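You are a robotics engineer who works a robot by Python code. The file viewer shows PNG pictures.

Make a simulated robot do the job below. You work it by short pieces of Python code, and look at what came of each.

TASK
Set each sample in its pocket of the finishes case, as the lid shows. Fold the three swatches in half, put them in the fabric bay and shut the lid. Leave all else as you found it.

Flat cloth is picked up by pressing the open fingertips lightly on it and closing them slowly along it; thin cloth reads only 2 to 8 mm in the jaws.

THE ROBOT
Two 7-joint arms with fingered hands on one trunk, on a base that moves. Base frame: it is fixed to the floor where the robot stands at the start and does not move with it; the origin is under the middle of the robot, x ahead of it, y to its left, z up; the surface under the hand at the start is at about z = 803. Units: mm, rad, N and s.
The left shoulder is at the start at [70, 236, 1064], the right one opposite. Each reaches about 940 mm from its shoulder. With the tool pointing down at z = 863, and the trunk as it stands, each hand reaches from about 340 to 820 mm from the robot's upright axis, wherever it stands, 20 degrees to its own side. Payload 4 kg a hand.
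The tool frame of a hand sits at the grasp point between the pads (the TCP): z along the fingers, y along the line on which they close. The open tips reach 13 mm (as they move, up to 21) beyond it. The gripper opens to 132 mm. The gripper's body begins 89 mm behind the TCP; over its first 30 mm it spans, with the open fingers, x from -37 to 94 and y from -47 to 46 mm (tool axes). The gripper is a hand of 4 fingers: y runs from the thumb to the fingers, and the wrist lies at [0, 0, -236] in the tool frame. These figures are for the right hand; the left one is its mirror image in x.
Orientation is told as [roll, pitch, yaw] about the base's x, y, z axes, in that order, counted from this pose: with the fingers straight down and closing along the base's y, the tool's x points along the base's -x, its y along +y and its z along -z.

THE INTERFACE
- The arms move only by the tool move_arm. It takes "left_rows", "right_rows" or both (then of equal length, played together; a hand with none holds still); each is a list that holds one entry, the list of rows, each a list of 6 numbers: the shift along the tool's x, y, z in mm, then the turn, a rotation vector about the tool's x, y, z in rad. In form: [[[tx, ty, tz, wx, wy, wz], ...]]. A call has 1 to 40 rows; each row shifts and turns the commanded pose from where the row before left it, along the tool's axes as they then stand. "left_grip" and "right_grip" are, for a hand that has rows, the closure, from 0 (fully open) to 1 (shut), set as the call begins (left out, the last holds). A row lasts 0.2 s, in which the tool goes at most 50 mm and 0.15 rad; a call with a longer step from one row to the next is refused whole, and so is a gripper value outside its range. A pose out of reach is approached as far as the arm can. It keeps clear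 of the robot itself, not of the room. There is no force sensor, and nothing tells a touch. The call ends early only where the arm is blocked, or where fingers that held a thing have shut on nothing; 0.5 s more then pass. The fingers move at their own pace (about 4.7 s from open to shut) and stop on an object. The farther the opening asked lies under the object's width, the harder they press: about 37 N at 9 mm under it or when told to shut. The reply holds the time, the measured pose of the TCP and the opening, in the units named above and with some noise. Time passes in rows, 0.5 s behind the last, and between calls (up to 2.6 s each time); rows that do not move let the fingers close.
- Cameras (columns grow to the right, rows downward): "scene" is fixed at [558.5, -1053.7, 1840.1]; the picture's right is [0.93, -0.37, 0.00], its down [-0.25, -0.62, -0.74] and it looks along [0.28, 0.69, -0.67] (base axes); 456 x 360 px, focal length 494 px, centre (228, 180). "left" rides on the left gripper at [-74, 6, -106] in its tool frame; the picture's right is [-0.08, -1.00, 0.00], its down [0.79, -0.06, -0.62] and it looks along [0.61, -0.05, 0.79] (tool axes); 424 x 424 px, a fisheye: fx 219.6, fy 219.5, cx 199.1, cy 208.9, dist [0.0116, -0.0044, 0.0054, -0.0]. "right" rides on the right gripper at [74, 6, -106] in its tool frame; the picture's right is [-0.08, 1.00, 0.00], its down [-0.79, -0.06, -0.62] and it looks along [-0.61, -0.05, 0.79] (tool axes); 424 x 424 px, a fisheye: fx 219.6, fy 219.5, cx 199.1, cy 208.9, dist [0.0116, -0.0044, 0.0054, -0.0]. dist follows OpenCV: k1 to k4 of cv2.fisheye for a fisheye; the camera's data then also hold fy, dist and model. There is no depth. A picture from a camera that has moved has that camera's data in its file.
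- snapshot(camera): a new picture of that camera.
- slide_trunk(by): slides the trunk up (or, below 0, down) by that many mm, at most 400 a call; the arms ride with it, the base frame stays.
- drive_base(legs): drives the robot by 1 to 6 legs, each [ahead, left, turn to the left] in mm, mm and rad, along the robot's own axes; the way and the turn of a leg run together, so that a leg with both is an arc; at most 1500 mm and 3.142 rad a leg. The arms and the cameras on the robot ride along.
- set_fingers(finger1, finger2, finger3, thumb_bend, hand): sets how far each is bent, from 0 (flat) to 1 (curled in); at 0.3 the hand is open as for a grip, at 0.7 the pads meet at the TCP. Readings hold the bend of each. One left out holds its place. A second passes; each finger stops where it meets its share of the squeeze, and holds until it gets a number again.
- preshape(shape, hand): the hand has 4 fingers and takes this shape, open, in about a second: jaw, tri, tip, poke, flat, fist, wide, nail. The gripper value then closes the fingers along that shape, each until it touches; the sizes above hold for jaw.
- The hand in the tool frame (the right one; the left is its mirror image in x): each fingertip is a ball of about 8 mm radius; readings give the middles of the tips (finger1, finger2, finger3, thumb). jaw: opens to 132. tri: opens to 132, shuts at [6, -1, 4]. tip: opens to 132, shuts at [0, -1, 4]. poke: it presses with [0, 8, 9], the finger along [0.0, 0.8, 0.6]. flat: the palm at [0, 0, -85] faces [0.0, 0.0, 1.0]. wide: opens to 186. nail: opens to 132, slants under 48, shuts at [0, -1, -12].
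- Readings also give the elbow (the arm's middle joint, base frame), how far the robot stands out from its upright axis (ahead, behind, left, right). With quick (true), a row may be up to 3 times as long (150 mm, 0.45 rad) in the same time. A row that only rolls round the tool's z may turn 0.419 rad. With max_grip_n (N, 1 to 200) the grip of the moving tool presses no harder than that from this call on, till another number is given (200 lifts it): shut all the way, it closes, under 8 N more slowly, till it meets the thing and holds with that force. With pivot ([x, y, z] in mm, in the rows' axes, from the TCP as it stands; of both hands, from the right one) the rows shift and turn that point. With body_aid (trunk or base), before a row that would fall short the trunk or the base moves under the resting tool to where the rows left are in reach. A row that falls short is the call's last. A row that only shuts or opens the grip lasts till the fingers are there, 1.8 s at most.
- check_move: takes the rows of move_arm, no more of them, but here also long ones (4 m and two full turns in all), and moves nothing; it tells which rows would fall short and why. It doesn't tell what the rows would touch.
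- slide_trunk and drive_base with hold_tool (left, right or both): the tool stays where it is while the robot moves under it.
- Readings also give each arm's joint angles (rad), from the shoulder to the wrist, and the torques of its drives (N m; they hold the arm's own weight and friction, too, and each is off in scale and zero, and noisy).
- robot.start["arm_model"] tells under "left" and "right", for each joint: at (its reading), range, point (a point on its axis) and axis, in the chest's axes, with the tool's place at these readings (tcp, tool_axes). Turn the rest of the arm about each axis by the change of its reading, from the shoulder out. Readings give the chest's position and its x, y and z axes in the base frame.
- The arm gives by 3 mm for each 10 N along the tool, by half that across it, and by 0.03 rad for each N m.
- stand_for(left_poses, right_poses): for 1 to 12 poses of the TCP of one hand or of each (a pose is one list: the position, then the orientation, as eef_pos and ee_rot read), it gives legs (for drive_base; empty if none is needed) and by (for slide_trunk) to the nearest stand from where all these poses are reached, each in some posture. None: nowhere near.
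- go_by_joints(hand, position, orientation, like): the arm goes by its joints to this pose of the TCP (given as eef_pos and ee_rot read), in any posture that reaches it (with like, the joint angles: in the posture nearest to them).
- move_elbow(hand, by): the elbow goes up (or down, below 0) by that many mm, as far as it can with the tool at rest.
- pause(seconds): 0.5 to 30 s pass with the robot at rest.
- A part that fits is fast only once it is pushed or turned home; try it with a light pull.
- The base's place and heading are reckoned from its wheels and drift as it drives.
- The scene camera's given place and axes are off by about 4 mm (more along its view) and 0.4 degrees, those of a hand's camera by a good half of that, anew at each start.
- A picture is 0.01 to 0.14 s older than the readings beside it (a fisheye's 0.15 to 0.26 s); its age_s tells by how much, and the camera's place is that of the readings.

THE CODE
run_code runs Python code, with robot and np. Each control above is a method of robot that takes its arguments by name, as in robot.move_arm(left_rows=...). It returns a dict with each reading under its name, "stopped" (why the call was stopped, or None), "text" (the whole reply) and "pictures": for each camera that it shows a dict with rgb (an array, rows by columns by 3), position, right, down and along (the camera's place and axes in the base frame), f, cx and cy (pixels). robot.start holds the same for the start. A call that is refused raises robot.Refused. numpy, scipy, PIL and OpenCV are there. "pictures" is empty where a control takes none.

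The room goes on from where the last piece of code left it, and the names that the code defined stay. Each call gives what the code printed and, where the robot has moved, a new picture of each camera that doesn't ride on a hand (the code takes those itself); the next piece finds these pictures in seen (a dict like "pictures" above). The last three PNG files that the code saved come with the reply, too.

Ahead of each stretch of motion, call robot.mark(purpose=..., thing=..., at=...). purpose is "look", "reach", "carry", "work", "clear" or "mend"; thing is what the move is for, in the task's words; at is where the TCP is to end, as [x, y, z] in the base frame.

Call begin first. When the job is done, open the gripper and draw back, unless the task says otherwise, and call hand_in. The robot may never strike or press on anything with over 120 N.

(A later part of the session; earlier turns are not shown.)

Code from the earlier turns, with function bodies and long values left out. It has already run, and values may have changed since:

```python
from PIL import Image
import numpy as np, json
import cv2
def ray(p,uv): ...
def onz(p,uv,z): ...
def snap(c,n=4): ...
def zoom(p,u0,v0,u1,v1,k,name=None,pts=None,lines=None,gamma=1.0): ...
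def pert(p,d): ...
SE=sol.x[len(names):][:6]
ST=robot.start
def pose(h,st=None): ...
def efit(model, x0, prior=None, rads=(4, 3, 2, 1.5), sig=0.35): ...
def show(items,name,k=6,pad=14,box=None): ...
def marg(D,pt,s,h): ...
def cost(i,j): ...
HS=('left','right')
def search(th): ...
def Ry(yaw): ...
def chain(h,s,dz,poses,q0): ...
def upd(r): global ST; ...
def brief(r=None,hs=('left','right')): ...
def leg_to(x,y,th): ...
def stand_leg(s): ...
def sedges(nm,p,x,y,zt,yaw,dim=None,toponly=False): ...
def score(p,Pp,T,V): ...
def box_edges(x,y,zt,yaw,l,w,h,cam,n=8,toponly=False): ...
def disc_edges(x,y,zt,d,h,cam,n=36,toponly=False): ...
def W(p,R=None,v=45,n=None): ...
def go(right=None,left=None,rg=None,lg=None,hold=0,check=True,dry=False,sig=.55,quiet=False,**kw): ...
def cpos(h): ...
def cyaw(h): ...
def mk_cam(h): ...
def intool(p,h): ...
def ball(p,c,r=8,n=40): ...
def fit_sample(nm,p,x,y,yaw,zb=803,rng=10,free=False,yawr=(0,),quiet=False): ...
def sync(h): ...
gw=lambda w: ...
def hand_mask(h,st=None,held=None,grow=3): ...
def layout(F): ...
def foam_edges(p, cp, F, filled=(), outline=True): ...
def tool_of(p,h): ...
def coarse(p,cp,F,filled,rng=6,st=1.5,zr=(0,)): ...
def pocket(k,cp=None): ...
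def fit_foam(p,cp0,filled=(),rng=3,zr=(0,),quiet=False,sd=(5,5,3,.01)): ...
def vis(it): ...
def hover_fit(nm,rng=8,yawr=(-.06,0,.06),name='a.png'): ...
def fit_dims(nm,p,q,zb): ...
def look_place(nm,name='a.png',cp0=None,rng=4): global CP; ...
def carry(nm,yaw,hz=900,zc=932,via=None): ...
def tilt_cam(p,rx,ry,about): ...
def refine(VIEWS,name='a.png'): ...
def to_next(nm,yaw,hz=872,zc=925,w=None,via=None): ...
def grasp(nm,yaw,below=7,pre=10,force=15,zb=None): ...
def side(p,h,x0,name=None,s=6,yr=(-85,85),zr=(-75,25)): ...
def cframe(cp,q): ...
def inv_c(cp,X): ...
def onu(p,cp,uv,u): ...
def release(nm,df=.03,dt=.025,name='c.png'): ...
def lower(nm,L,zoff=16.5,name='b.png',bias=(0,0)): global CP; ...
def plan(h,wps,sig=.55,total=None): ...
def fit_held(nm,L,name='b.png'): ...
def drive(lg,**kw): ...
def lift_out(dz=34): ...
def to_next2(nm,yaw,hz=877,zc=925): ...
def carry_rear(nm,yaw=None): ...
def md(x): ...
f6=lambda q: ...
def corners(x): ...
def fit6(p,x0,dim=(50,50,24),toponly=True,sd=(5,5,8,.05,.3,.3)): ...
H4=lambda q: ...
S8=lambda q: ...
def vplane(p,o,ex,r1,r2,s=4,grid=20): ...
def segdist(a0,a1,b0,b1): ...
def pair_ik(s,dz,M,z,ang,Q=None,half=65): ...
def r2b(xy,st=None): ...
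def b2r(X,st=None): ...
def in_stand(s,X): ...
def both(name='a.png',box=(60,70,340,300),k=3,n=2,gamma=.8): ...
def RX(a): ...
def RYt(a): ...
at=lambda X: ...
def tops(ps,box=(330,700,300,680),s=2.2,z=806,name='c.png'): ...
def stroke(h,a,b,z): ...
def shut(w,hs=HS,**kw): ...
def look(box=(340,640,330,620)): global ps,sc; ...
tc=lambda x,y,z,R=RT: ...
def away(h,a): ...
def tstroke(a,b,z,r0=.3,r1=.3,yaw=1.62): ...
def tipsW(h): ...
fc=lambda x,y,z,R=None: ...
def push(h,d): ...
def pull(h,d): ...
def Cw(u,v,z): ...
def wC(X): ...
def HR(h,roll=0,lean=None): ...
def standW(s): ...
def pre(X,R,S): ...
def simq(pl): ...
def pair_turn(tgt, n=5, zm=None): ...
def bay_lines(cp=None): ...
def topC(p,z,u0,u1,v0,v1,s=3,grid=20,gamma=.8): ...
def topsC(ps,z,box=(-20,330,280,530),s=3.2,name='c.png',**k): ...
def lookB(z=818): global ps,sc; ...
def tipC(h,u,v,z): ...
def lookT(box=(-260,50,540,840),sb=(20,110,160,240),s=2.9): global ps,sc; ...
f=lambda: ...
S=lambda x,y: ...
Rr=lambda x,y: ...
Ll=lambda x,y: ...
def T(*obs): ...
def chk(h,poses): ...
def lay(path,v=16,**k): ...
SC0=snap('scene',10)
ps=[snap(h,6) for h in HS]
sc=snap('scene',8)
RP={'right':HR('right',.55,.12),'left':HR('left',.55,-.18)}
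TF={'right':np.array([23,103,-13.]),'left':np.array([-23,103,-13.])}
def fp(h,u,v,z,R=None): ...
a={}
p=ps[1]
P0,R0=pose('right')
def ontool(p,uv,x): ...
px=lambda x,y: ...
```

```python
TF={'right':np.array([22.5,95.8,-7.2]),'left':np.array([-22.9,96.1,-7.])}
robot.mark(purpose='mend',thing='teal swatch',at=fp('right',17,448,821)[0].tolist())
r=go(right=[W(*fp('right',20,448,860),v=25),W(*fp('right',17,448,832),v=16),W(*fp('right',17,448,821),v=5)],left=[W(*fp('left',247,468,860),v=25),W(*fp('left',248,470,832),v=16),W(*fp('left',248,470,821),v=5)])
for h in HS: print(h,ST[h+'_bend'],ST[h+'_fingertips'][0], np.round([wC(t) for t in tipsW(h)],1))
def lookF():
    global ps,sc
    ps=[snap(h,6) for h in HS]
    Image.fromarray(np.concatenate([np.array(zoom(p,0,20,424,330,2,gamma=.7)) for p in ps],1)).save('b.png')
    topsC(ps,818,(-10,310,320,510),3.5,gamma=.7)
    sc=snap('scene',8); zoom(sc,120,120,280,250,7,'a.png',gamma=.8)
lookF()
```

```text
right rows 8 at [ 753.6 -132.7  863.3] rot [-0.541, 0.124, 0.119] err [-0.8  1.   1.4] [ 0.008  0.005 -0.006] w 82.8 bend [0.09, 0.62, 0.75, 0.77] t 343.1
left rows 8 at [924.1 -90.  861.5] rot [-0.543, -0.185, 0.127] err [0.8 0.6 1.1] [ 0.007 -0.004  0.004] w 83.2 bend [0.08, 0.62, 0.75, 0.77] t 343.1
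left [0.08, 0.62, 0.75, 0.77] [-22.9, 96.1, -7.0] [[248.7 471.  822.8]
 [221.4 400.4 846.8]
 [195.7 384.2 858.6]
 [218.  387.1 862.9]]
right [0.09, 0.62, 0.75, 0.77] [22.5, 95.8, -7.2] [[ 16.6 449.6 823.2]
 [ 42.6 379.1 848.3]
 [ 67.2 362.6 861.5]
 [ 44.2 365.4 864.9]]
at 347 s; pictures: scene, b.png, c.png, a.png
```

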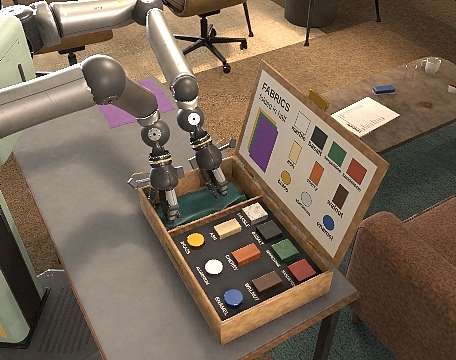

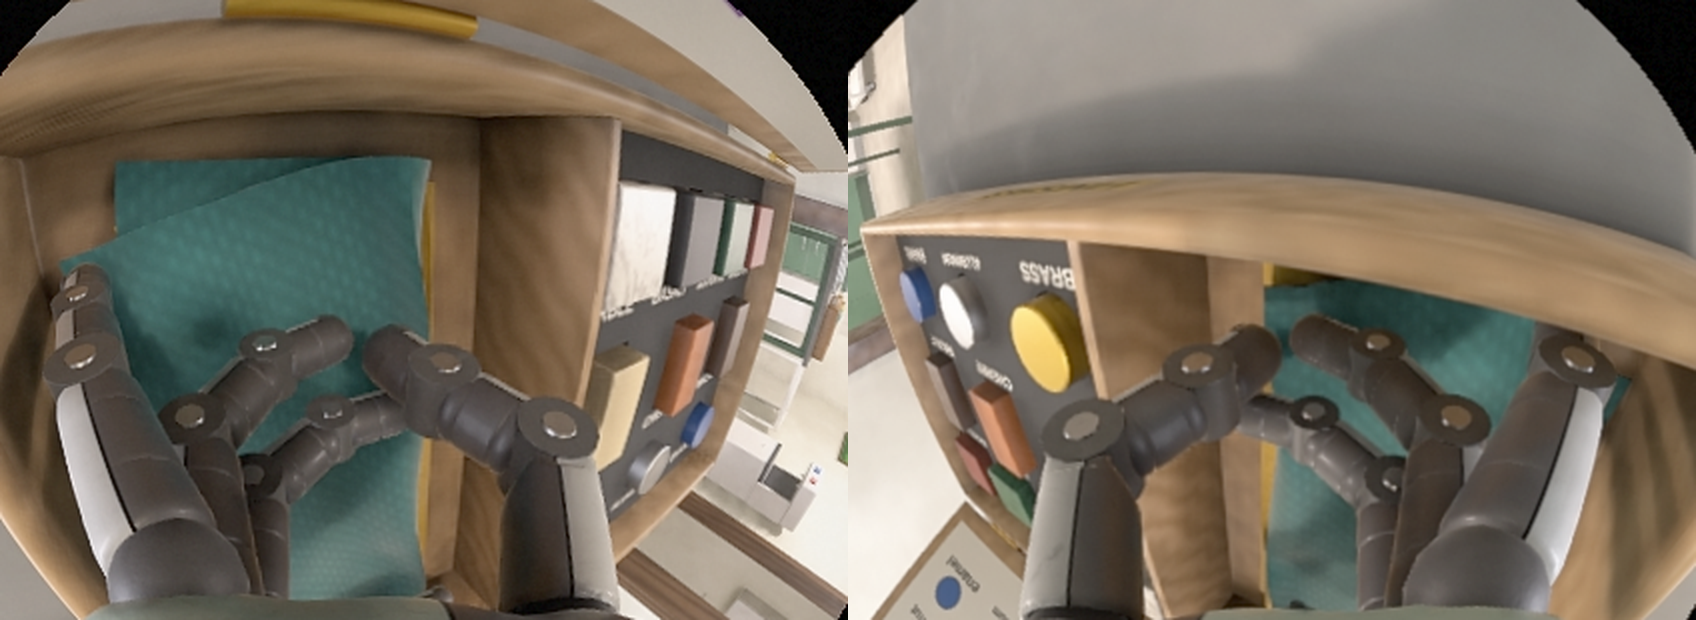

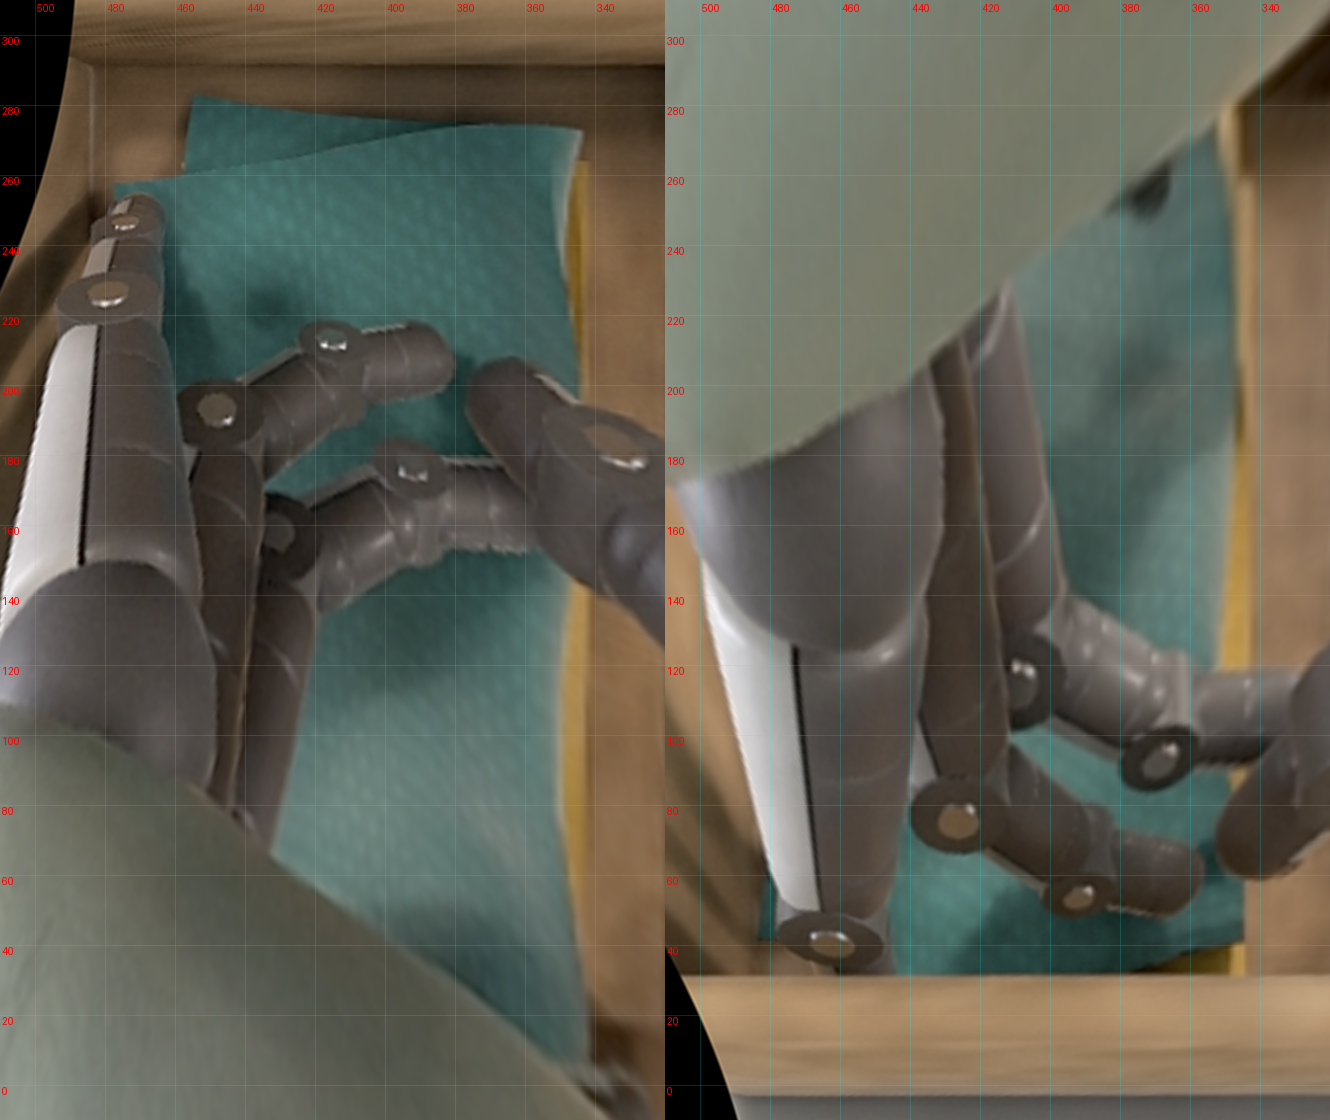

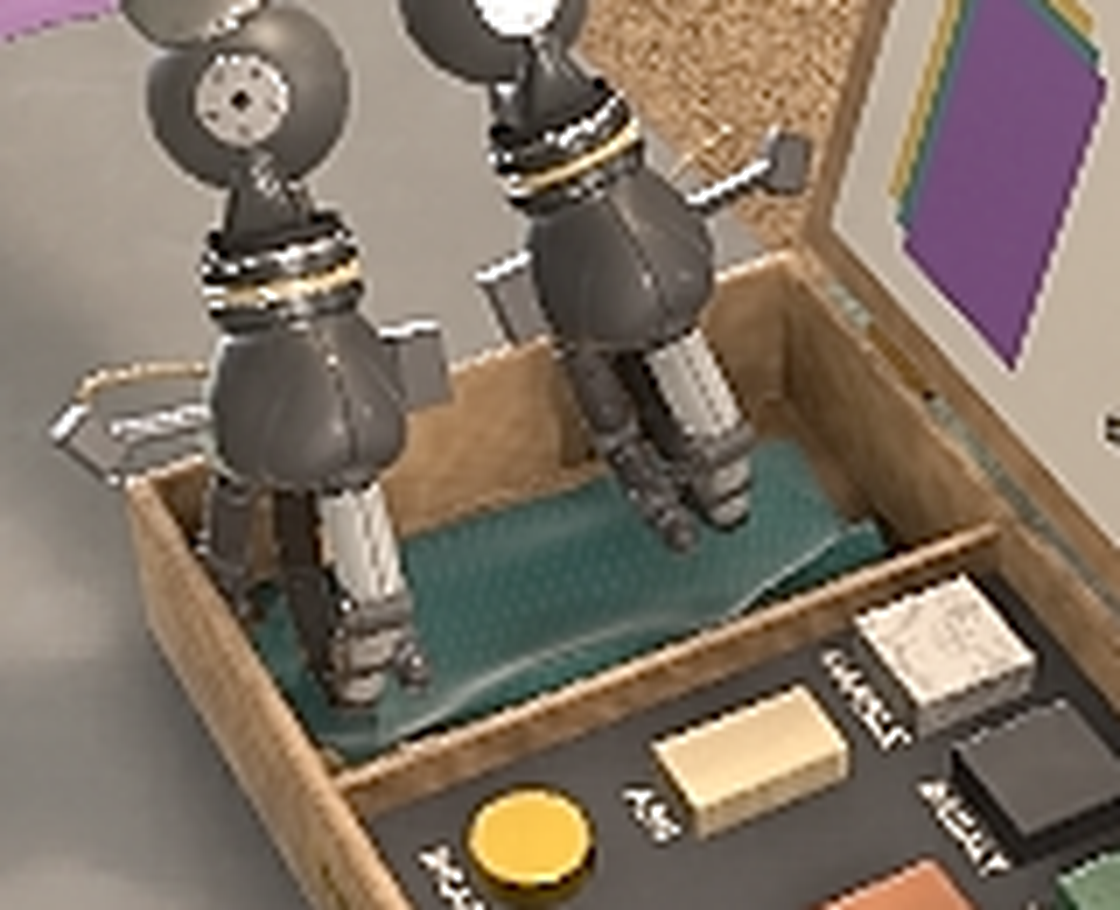

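```python
sc1=snap('scene',10)
g=lambda p:cv2.cvtColor(p['rgb'].astype(np.uint8),cv2.COLOR_RGB2GRAY).astype(np.float32)
A_,B_=g(SC0),g(sc1)
def shift(x0,y0,x1,y1):
    M=np.eye(2,3,dtype=np.float32)
    m=np.zeros(A_.shape,np.uint8); m[y0:y1,x0:x1]=255
    try:
        cc,M=cv2.findTransformECC(A_[y0:y1,x0:x1],B_[y0:y1,x0:x1],M,cv2.MOTION_TRANSLATION,(3,100,1e-5),None,1); return np.round(M[:,2],2),round(cc,3)
    except Exception as e: return 'fail'
for nm,b in dict(samples_near=(205,275,260,320),samples_far=(240,200,290,260),brass=(180,228,215,255),lidtop=(255,60,330,120),lidright=(340,130,395,230),tablecorner=(335,280,370,320),sofa=(370,210,450,300),paper=(330,85,420,135),purple=(88,85,120,125),tableleft=(60,250,130,350),chair=(170,20,250,70)).items(): print(nm,shift(*b))
d=np.abs(A_-B_); Image.fromarray(np.clip(d*3,0,255).astype(np.uint8)).resize((456*3,360*3),Image.LANCZOS).save('a.png')
brief(); print(ST['left_joint torques'] if 'left_joint torques' in ST else [k for k in ST])
```

```text
samples_near (array([2.12, 1.96], dtype=float32), 0.936)
samples_far (array([2.9 , 1.52], dtype=float32), 0.902)
brass (array([2.26, 1.14], dtype=float32), 0.869)
lidtop (array([ 1.59, -0.42], dtype=float32), 0.607)
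lidright (array([3.47, 2.14], dtype=float32), 0.875)
tablecorner (array([0.03, 0.01], dtype=float32), 0.998)
sofa (array([-0.,  0.], dtype=float32), 0.998)
paper (array([ 0.11, -0.07], dtype=float32), 0.989)
purple fail
tableleft (array([-0.05, -0.14], dtype=float32), 0.936)
chair (array([-0.03, -0.2 ], dtype=float32), 0.467)
left [924.1, -90.0, 861.5] [-0.543, -0.185, 0.127] w 83.2 bend [0.08, 0.62, 0.75, 0.77] q [1.634, 0.557, -2.098, 1.71, -0.543, -0.236, -1.569]
right [753.6, -132.7, 863.3] [-0.541, 0.124, 0.119] w 82.8 bend [0.09, 0.62, 0.75, 0.77] q [1.834, -0.346, -2.344, 1.517, -1.286, 0.229, 1.159]
t 343.1 base [328.6, 115.1, -0.429] chest [332.0, 110.1, 1260.6]
[19.31, -1.66, 11.47, 0.27, 0.34, 0.18, 0.27]
at 351 s; pictures: a.png
```

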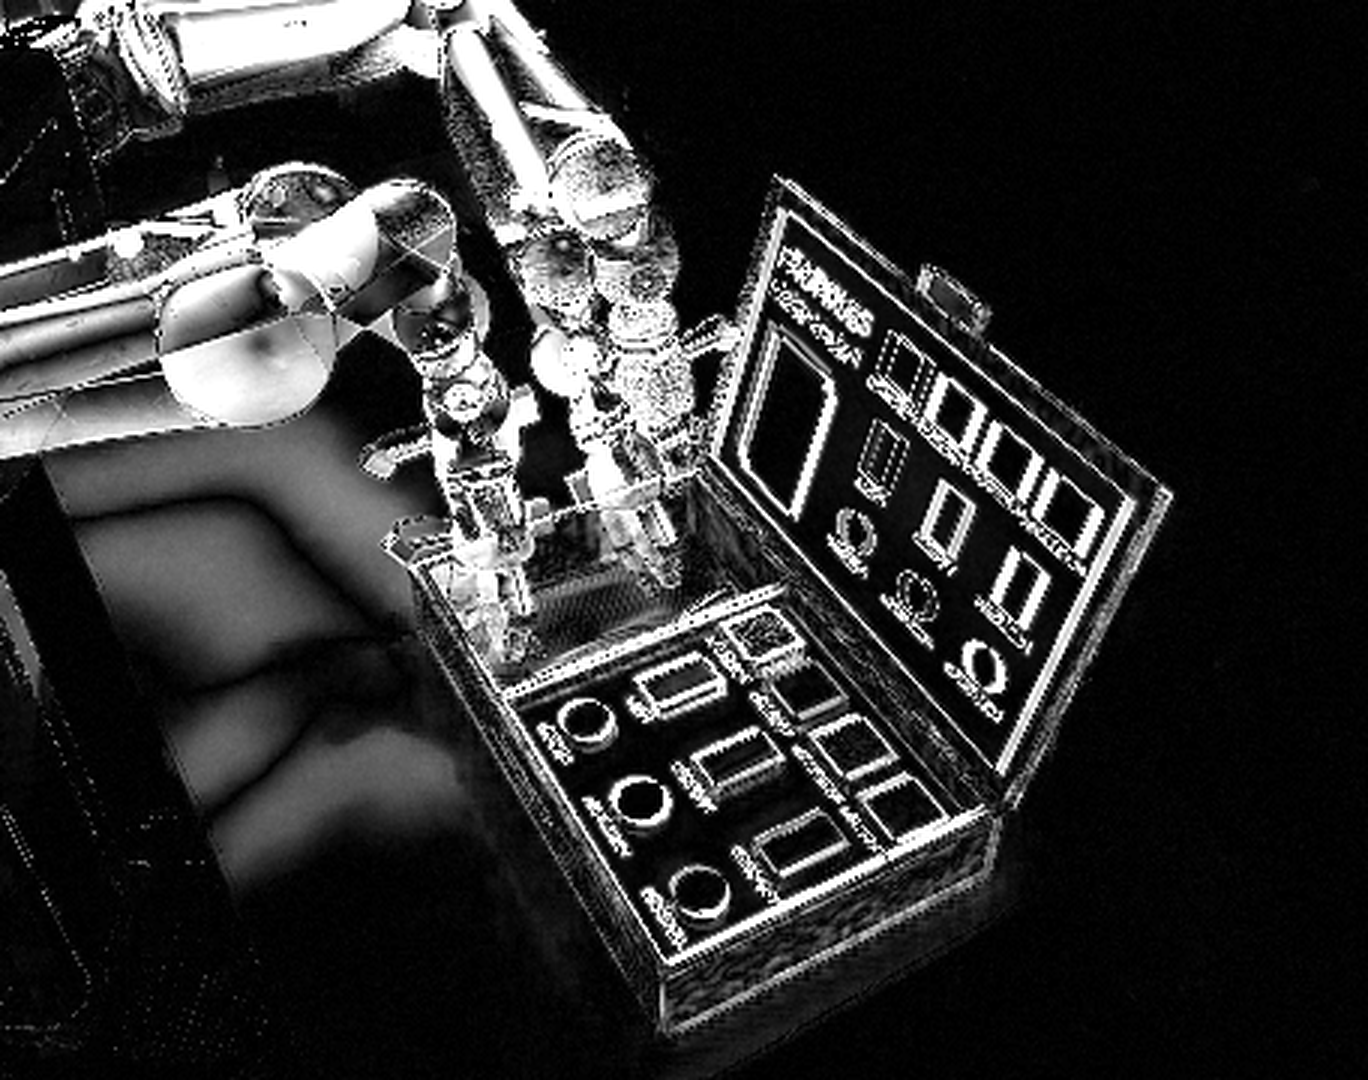

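```python
sc2_=snap('scene',2); A_,B_=g(sc1),g(sc2_)
for nm,b in dict(samples_near=(205,275,260,320),samples_far=(240,200,290,260),brass=(180,228,215,255),lidtop=(255,60,330,120),lidright=(340,130,395,230)).items(): print(nm,shift(*b))
ps=[snap(h,2) for h in HS]
Image.fromarray(np.concatenate([np.array(zoom(p,0,20,424,330,2,gamma=.7)) for p in ps],1)).save('b.png')
topsC(ps,818,(-10,310,320,510),3.5,gamma=.7)
zoom(sc2_,120,120,280,250,7,'a.png',gamma=.8)
print([ (np.round(wC(p['position']),1)) for p in ps])
```

```text
samples_near (array([0.35, 0.03], dtype=float32), 0.948)
samples_far (array([0.23, 0.04], dtype=float32), 0.971)
brass (array([0.33, 0.12], dtype=float32), 0.942)
lidtop (array([0.09, 0.02], dtype=float32), 0.976)
lidright (array([ 0.24, -0.03], dtype=float32), 0.981)
[array([274.1, 444.4, 961.9]), array([-16.8, 423.7, 959.2])]
at 354 s; pictures: b.png, c.png, a.png
```

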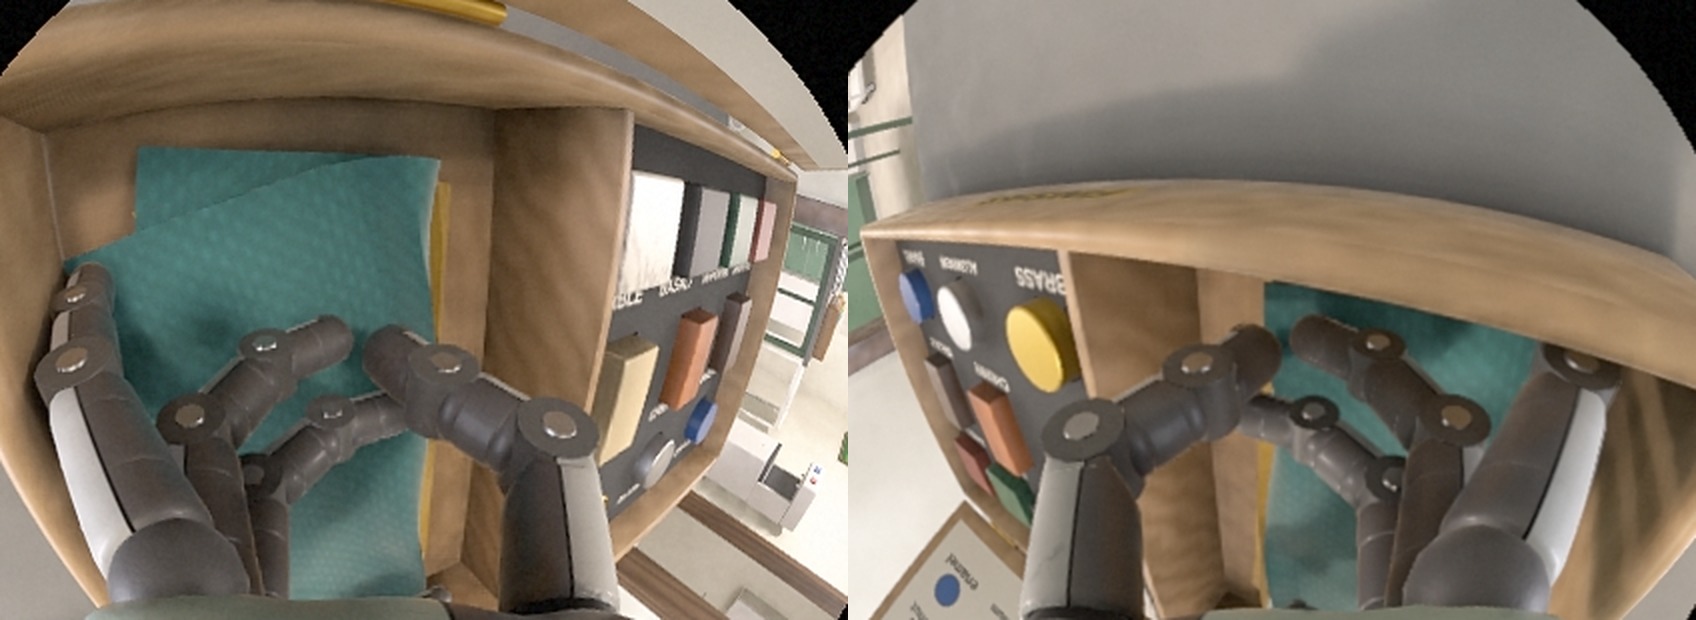

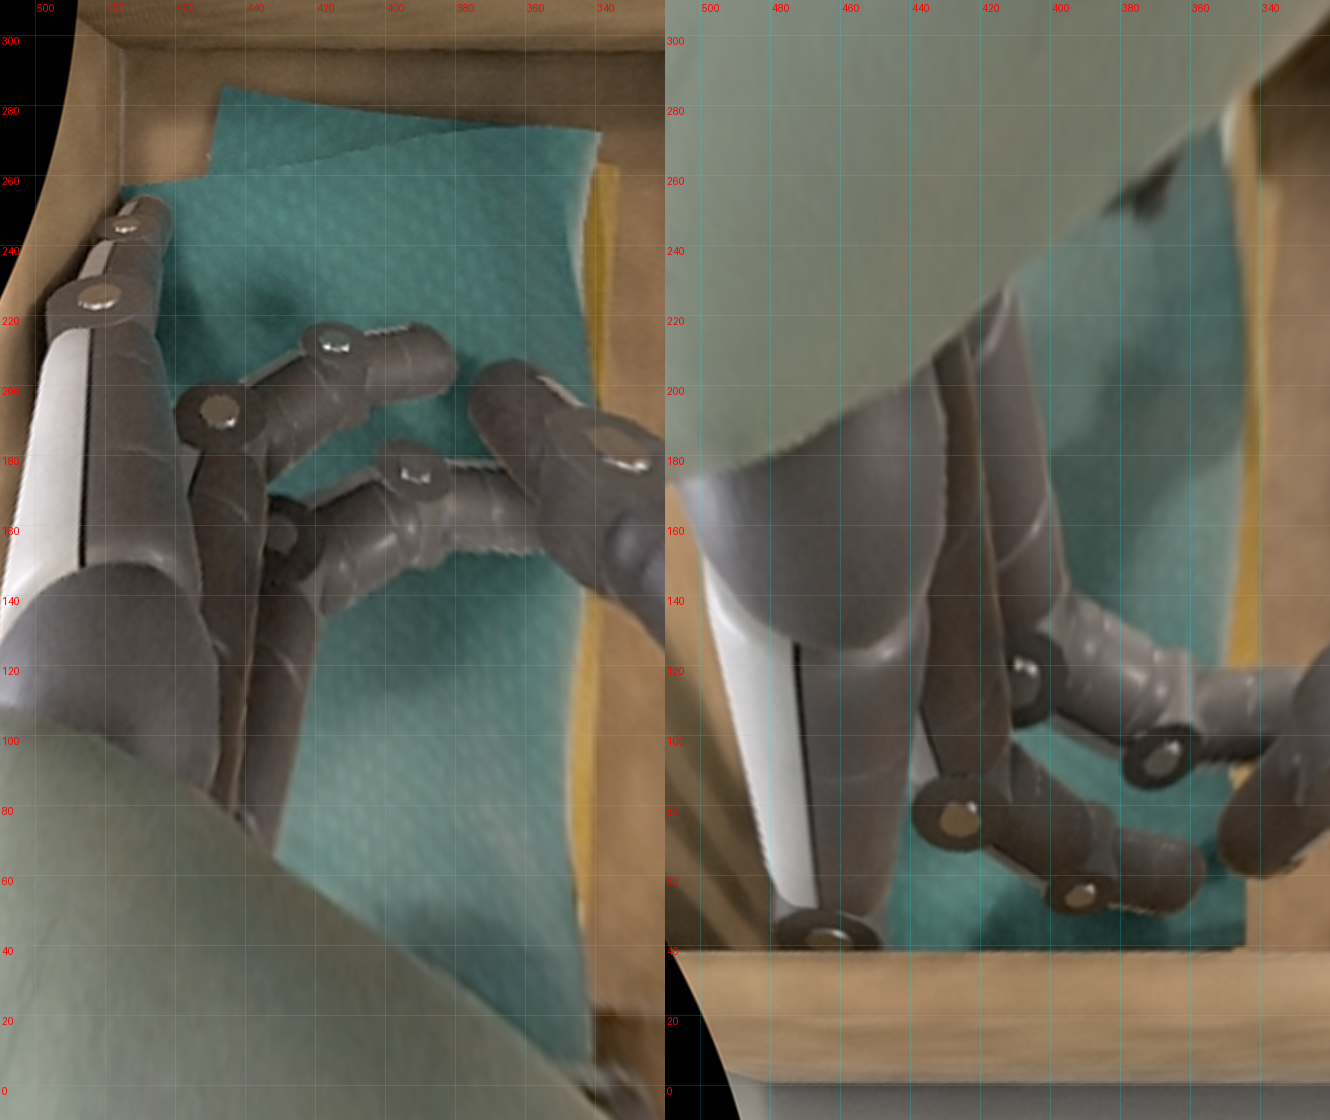

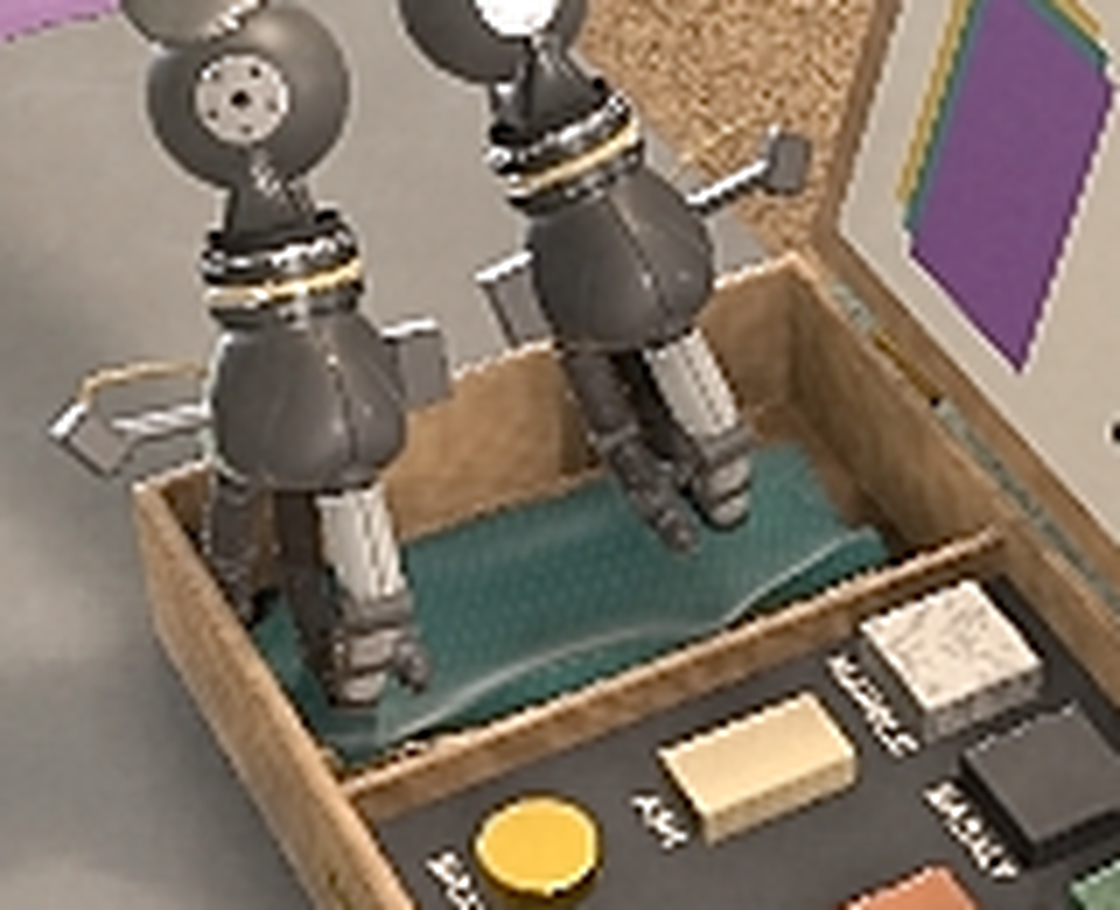

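```python
robot.mark(purpose='mend',thing='teal swatch',at=fp('right',38,466,821)[0].tolist())
r=go(right=[W(*fp('right',39,467,820.5),n=4),W(*fp('right',39,467,822),n=.8),W(*fp('right',39,463,845),n=1.5),W(*fp('right',39,452,900),n=1.7)],
     left=[W(*fp('left',271,454,820.5),n=4),W(*fp('left',271,454,822),n=.8),W(*fp('left',268,453,845),n=1.5),W(*fp('left',255,450,900),n=1.7)],sig=.4)
for h in HS: print(h,ST[h+'_bend'],ST[h+'_fingertips'][0], np.round([wC(t) for t in tipsW(h)],1)[0])
lookF()
A_,B_=g(SC0),g(sc)
for nm,b in dict(samples_near=(205,275,260,320),samples_far=(240,200,290,260),brass=(180,228,215,255)).items(): print(nm,shift(*b))
```

```text
right rows 9 at [ 775.2 -126.6  940.6] rot [-0.545, 0.122, 0.119] err [-0.5  0.4 -0.3] [ 0.005  0.003 -0.006] w 83.0 bend [0.09, 0.62, 0.75, 0.77] t 356.5
left rows 9 at [ 933.7 -109.   939.3] rot [-0.545, -0.18, 0.127] err [ 0.9  0.6 -0.1] [0.005 0.001 0.004] w 83.2 bend [0.08, 0.62, 0.75, 0.77] t 356.5
left [0.08, 0.62, 0.75, 0.77] [-22.9, 96.1, -7.0] [255.7 450.8 900.3]
right [0.09, 0.62, 0.75, 0.77] [22.5, 95.8, -7.2] [ 38.9 452.9 900.2]
samples_near (array([2.49, 1.86], dtype=float32), 0.848)
samples_far (array([4.28, 1.75], dtype=float32), 0.882)
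brass (array([3.35, 0.64], dtype=float32), 0.864)
at 357 s; pictures: scene, b.png, c.png, a.png
```

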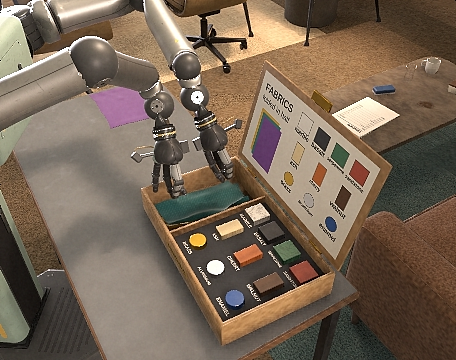

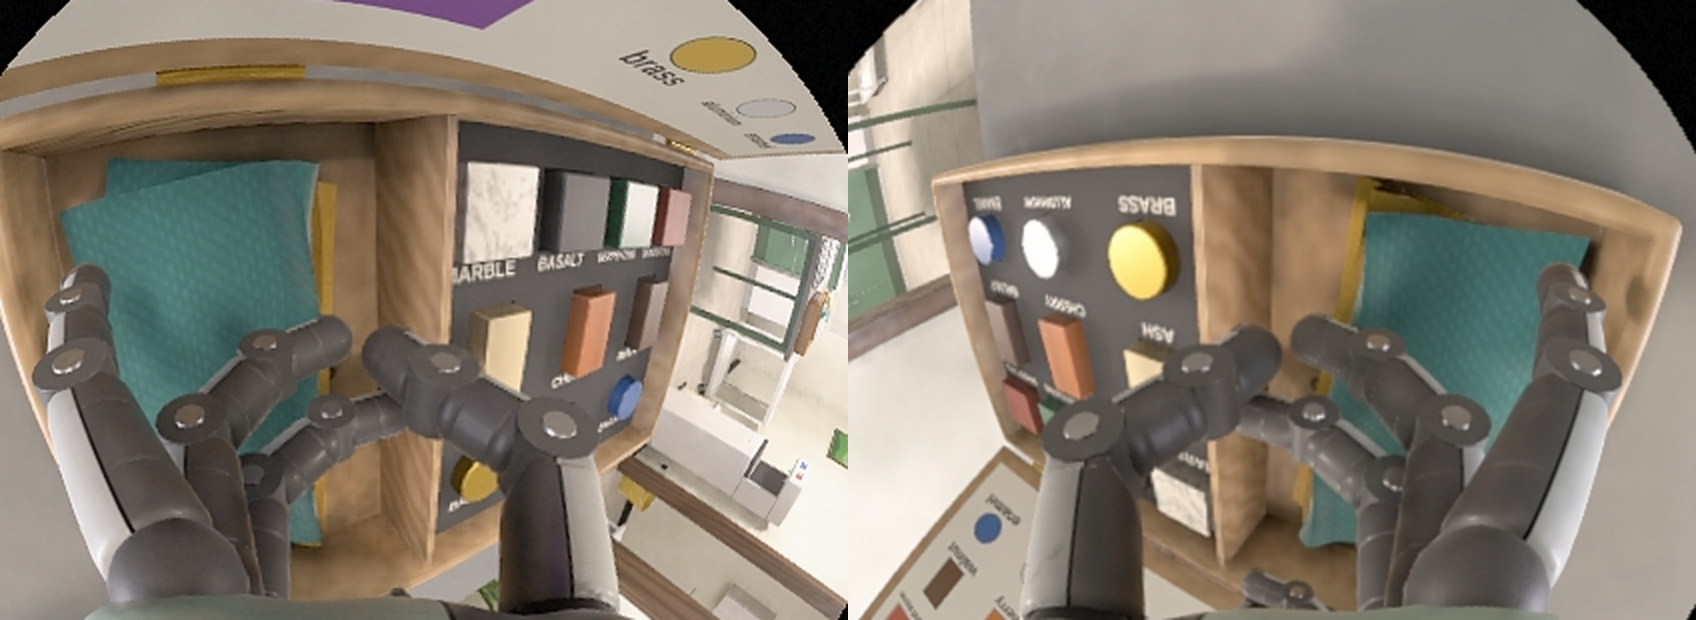

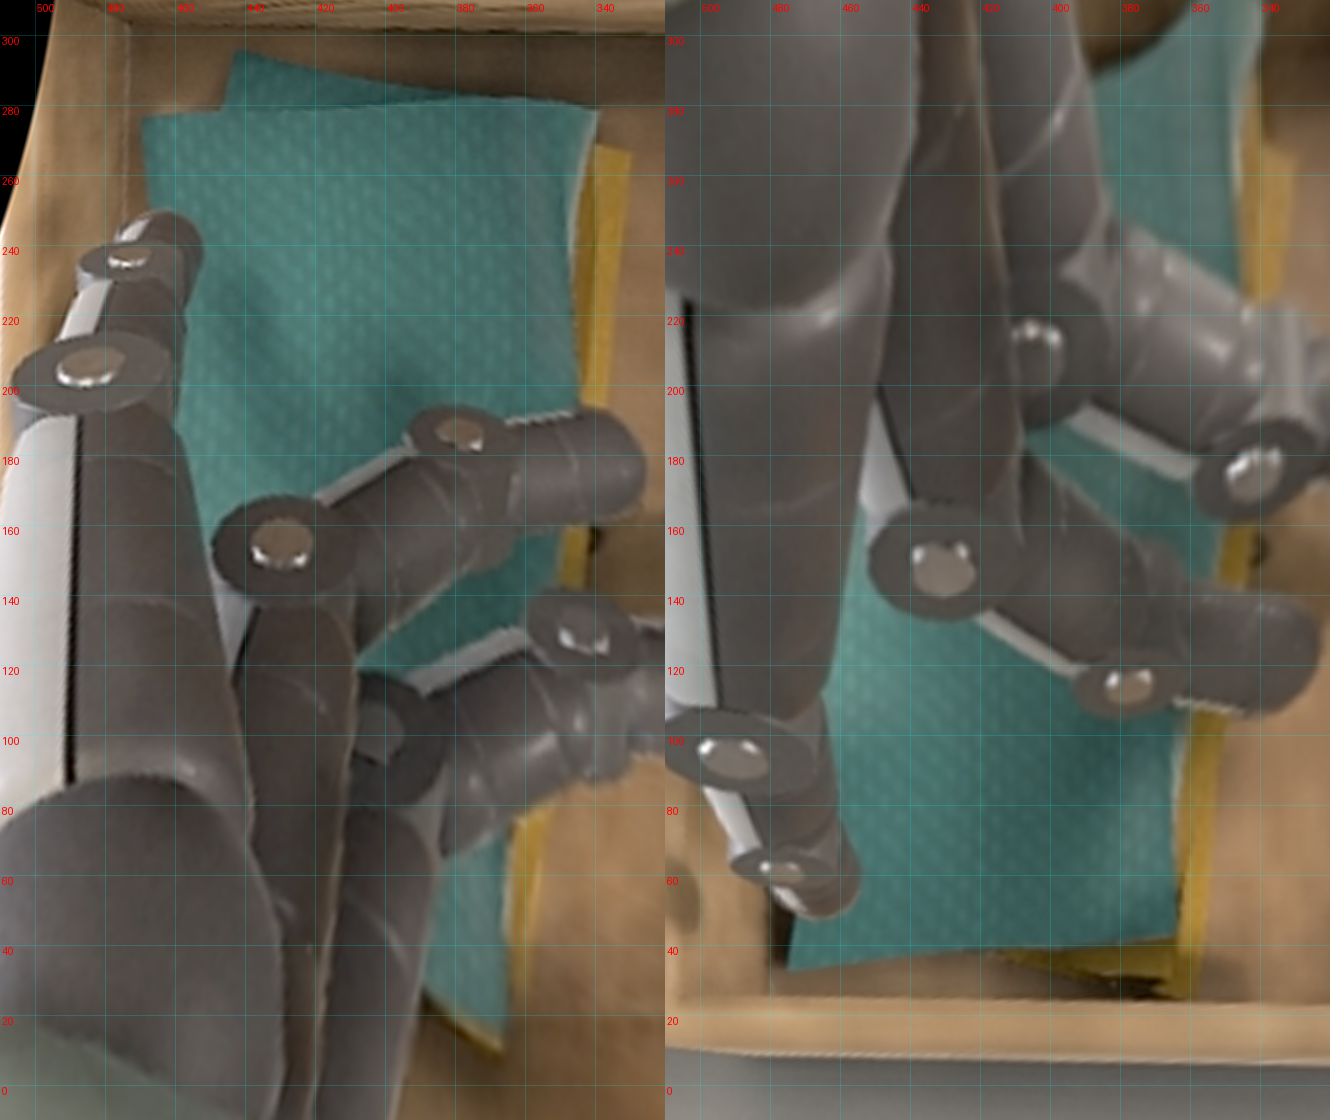

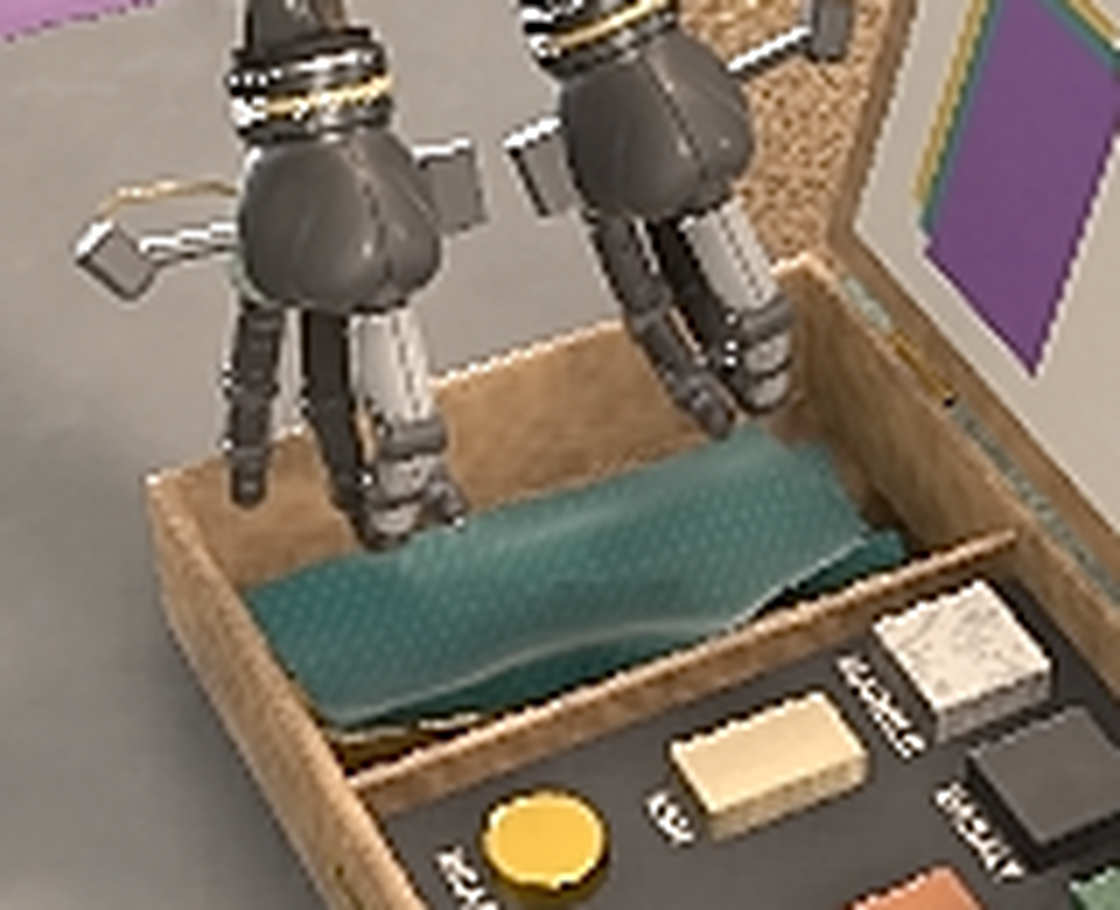

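```python
s0=robot.start['pictures']['scene']; s1=snap('scene',10)
Image.fromarray(np.concatenate([np.array(zoom(p,125,50,400,355,3,gamma=.85)) for p in (s0,s1)],1)).save('a.png')
```

```text
at 357 s; pictures: a.png
```

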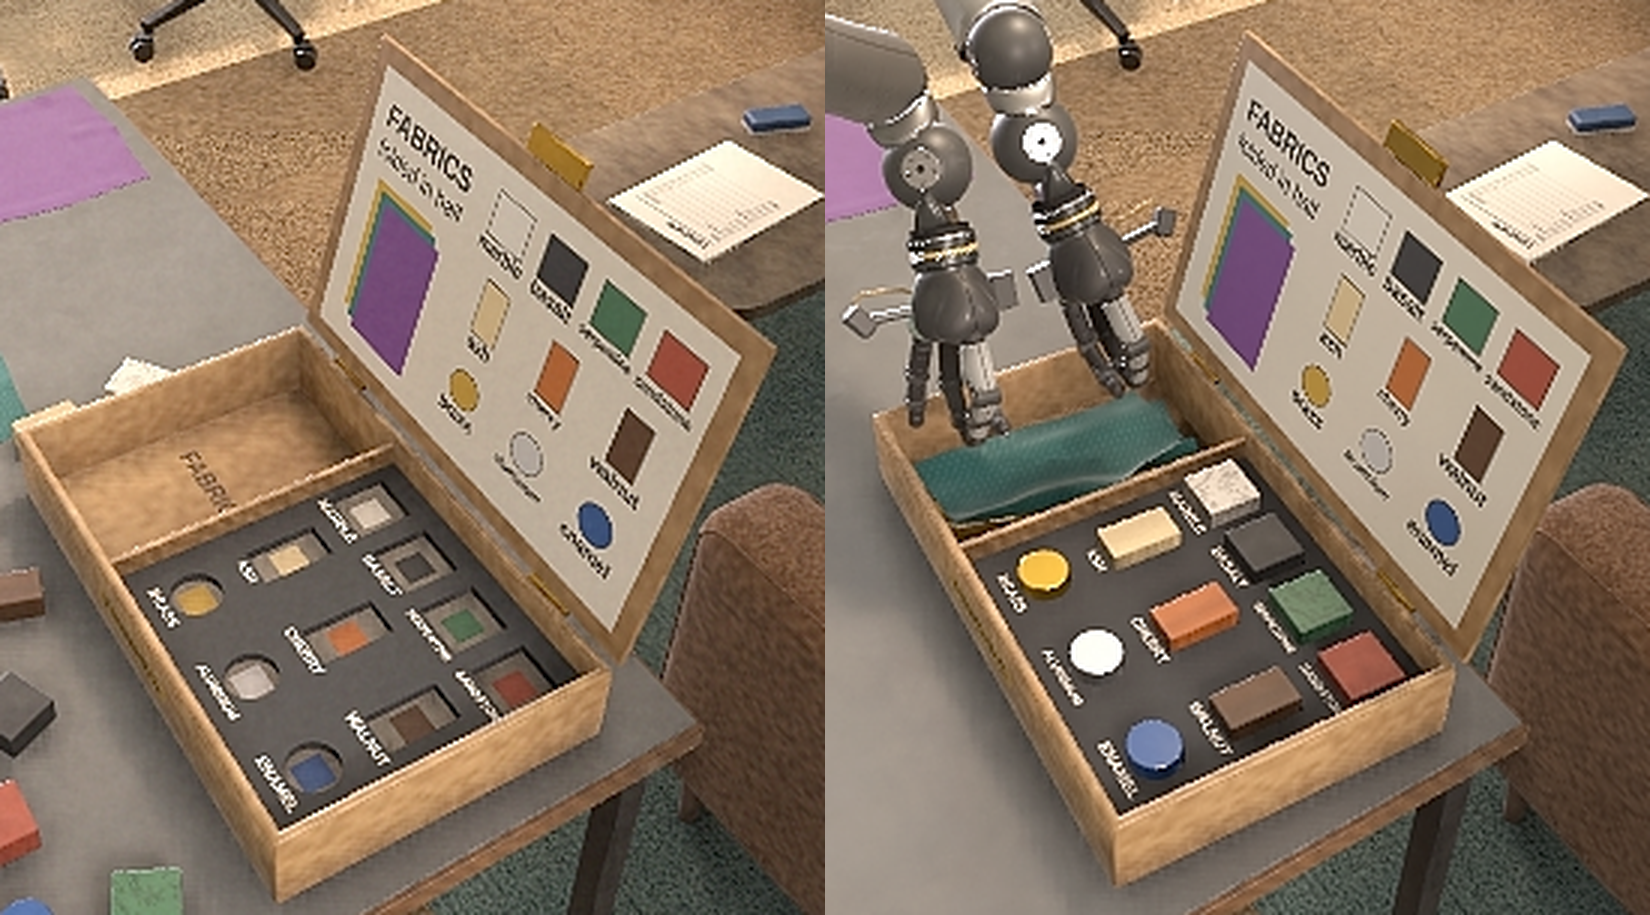

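```python
f0=lambda x,y:wC(onz(pert(s0,SE),(125+x/3,50+y/3),887)); f1=lambda x,y:wC(onz(pert(s1,SE),(125+(x-825)/3,50+y/3),887))
for a,b in (((14,424),(873,415)),((304,326),(1161,320)),((277,846),(1118,829)),((612,670),(1456,663))):
    print(np.round(f0(*a),0),np.round(f1(*b),0),np.round(f1(*b)-f0(*a),0))
# table far edge
for x,y in ((86,80),(300,320),(706,722),(330,912)): print(np.round(wC(onz(pert(s0,SE),(125+x/3,50+y/3),804)),0))
```

```text
[-21. 490. 887.] [ 12. 486. 887.] [32. -4.  0.]
[285. 484. 887.] [318. 477. 887.] [33. -7. -0.]
[-12. -17. 887.] [  5. -10. 887.] [17.  6.  0.]
[294.  -8. 887.] [311. -10. 887.] [17. -2.  0.]
[ 326. 1173.  804.]
[334. 583. 804.]
[378. -44. 804.]
[ 19. -40. 804.]
at 357 s; pictures: none, as the robot has not moved
```

```python
RL=HR('left',.67,-.3)
robot.mark(purpose='mend',thing='teal swatch',at=fp('left',284,461,821,RL)[0].tolist())
L=[W(*fp('left',282,440,865,RL),n=2),W(*fp('left',287.5,436.5,832,RL),n=1.6),W(*fp('left',287.5,436.5,820.7,RL),n=1.8),W(*fp('left',287.5,436.5,820.7,RL),n=.7),W(*fp('left',283,462,820.7,RL),n=4),W(*fp('left',283,462,822,RL),n=.8),W(*fp('left',280,457,848,RL),n=1.4),W(*fp('left',258,445,905,RL),n=1.8)]
Rr_=[W(*fp('right',42,425,915),n=3),W(*fp('right',42,425,915),n=11)]
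r=go(left=L,right=Rr_,sig=.35)
for h in HS: print(h,ST[h+'_bend'],ST[h+'_fingertips'][0], np.round([wC(t) for t in tipsW(h)],1)[0])
lookF()
A_,B_=g(s1),g(sc)
for nm,b in dict(samples_near=(205,275,260,320),samples_far=(240,200,290,260),brass=(180,228,215,255)).items(): print(nm,shift(*b))
```

```text
right rows 15 at [ 781.2 -152.6  955.1] rot [-0.545, 0.122, 0.119] err [-0.9  0.8 -0.8] [ 0.005  0.003 -0.006] w 83.0 bend [0.09, 0.62, 0.75, 0.77] t 360.7
left rows 15 at [ 928.8 -108.2  950.4] rot [-0.67, -0.302, 0.131] err [0.6 1.1 0.4] [ 0.    -0.002  0.007] w 83.6 bend [0.08, 0.62, 0.75, 0.77] t 360.7
left [0.08, 0.62, 0.75, 0.77] [-22.9, 96.1, -7.0] [258.2 446.3 905.5]
right [0.09, 0.62, 0.75, 0.77] [22.5, 95.8, -7.2] [ 41.6 426.3 914.7]
samples_near (array([ 0.09, -0.05], dtype=float32), 0.977)
samples_far (array([-0.16,  0.01], dtype=float32), 0.963)
brass (array([-0.09,  0.07], dtype=float32), 0.978)
at 361 s; pictures: scene, b.png, c.png, a.png
```

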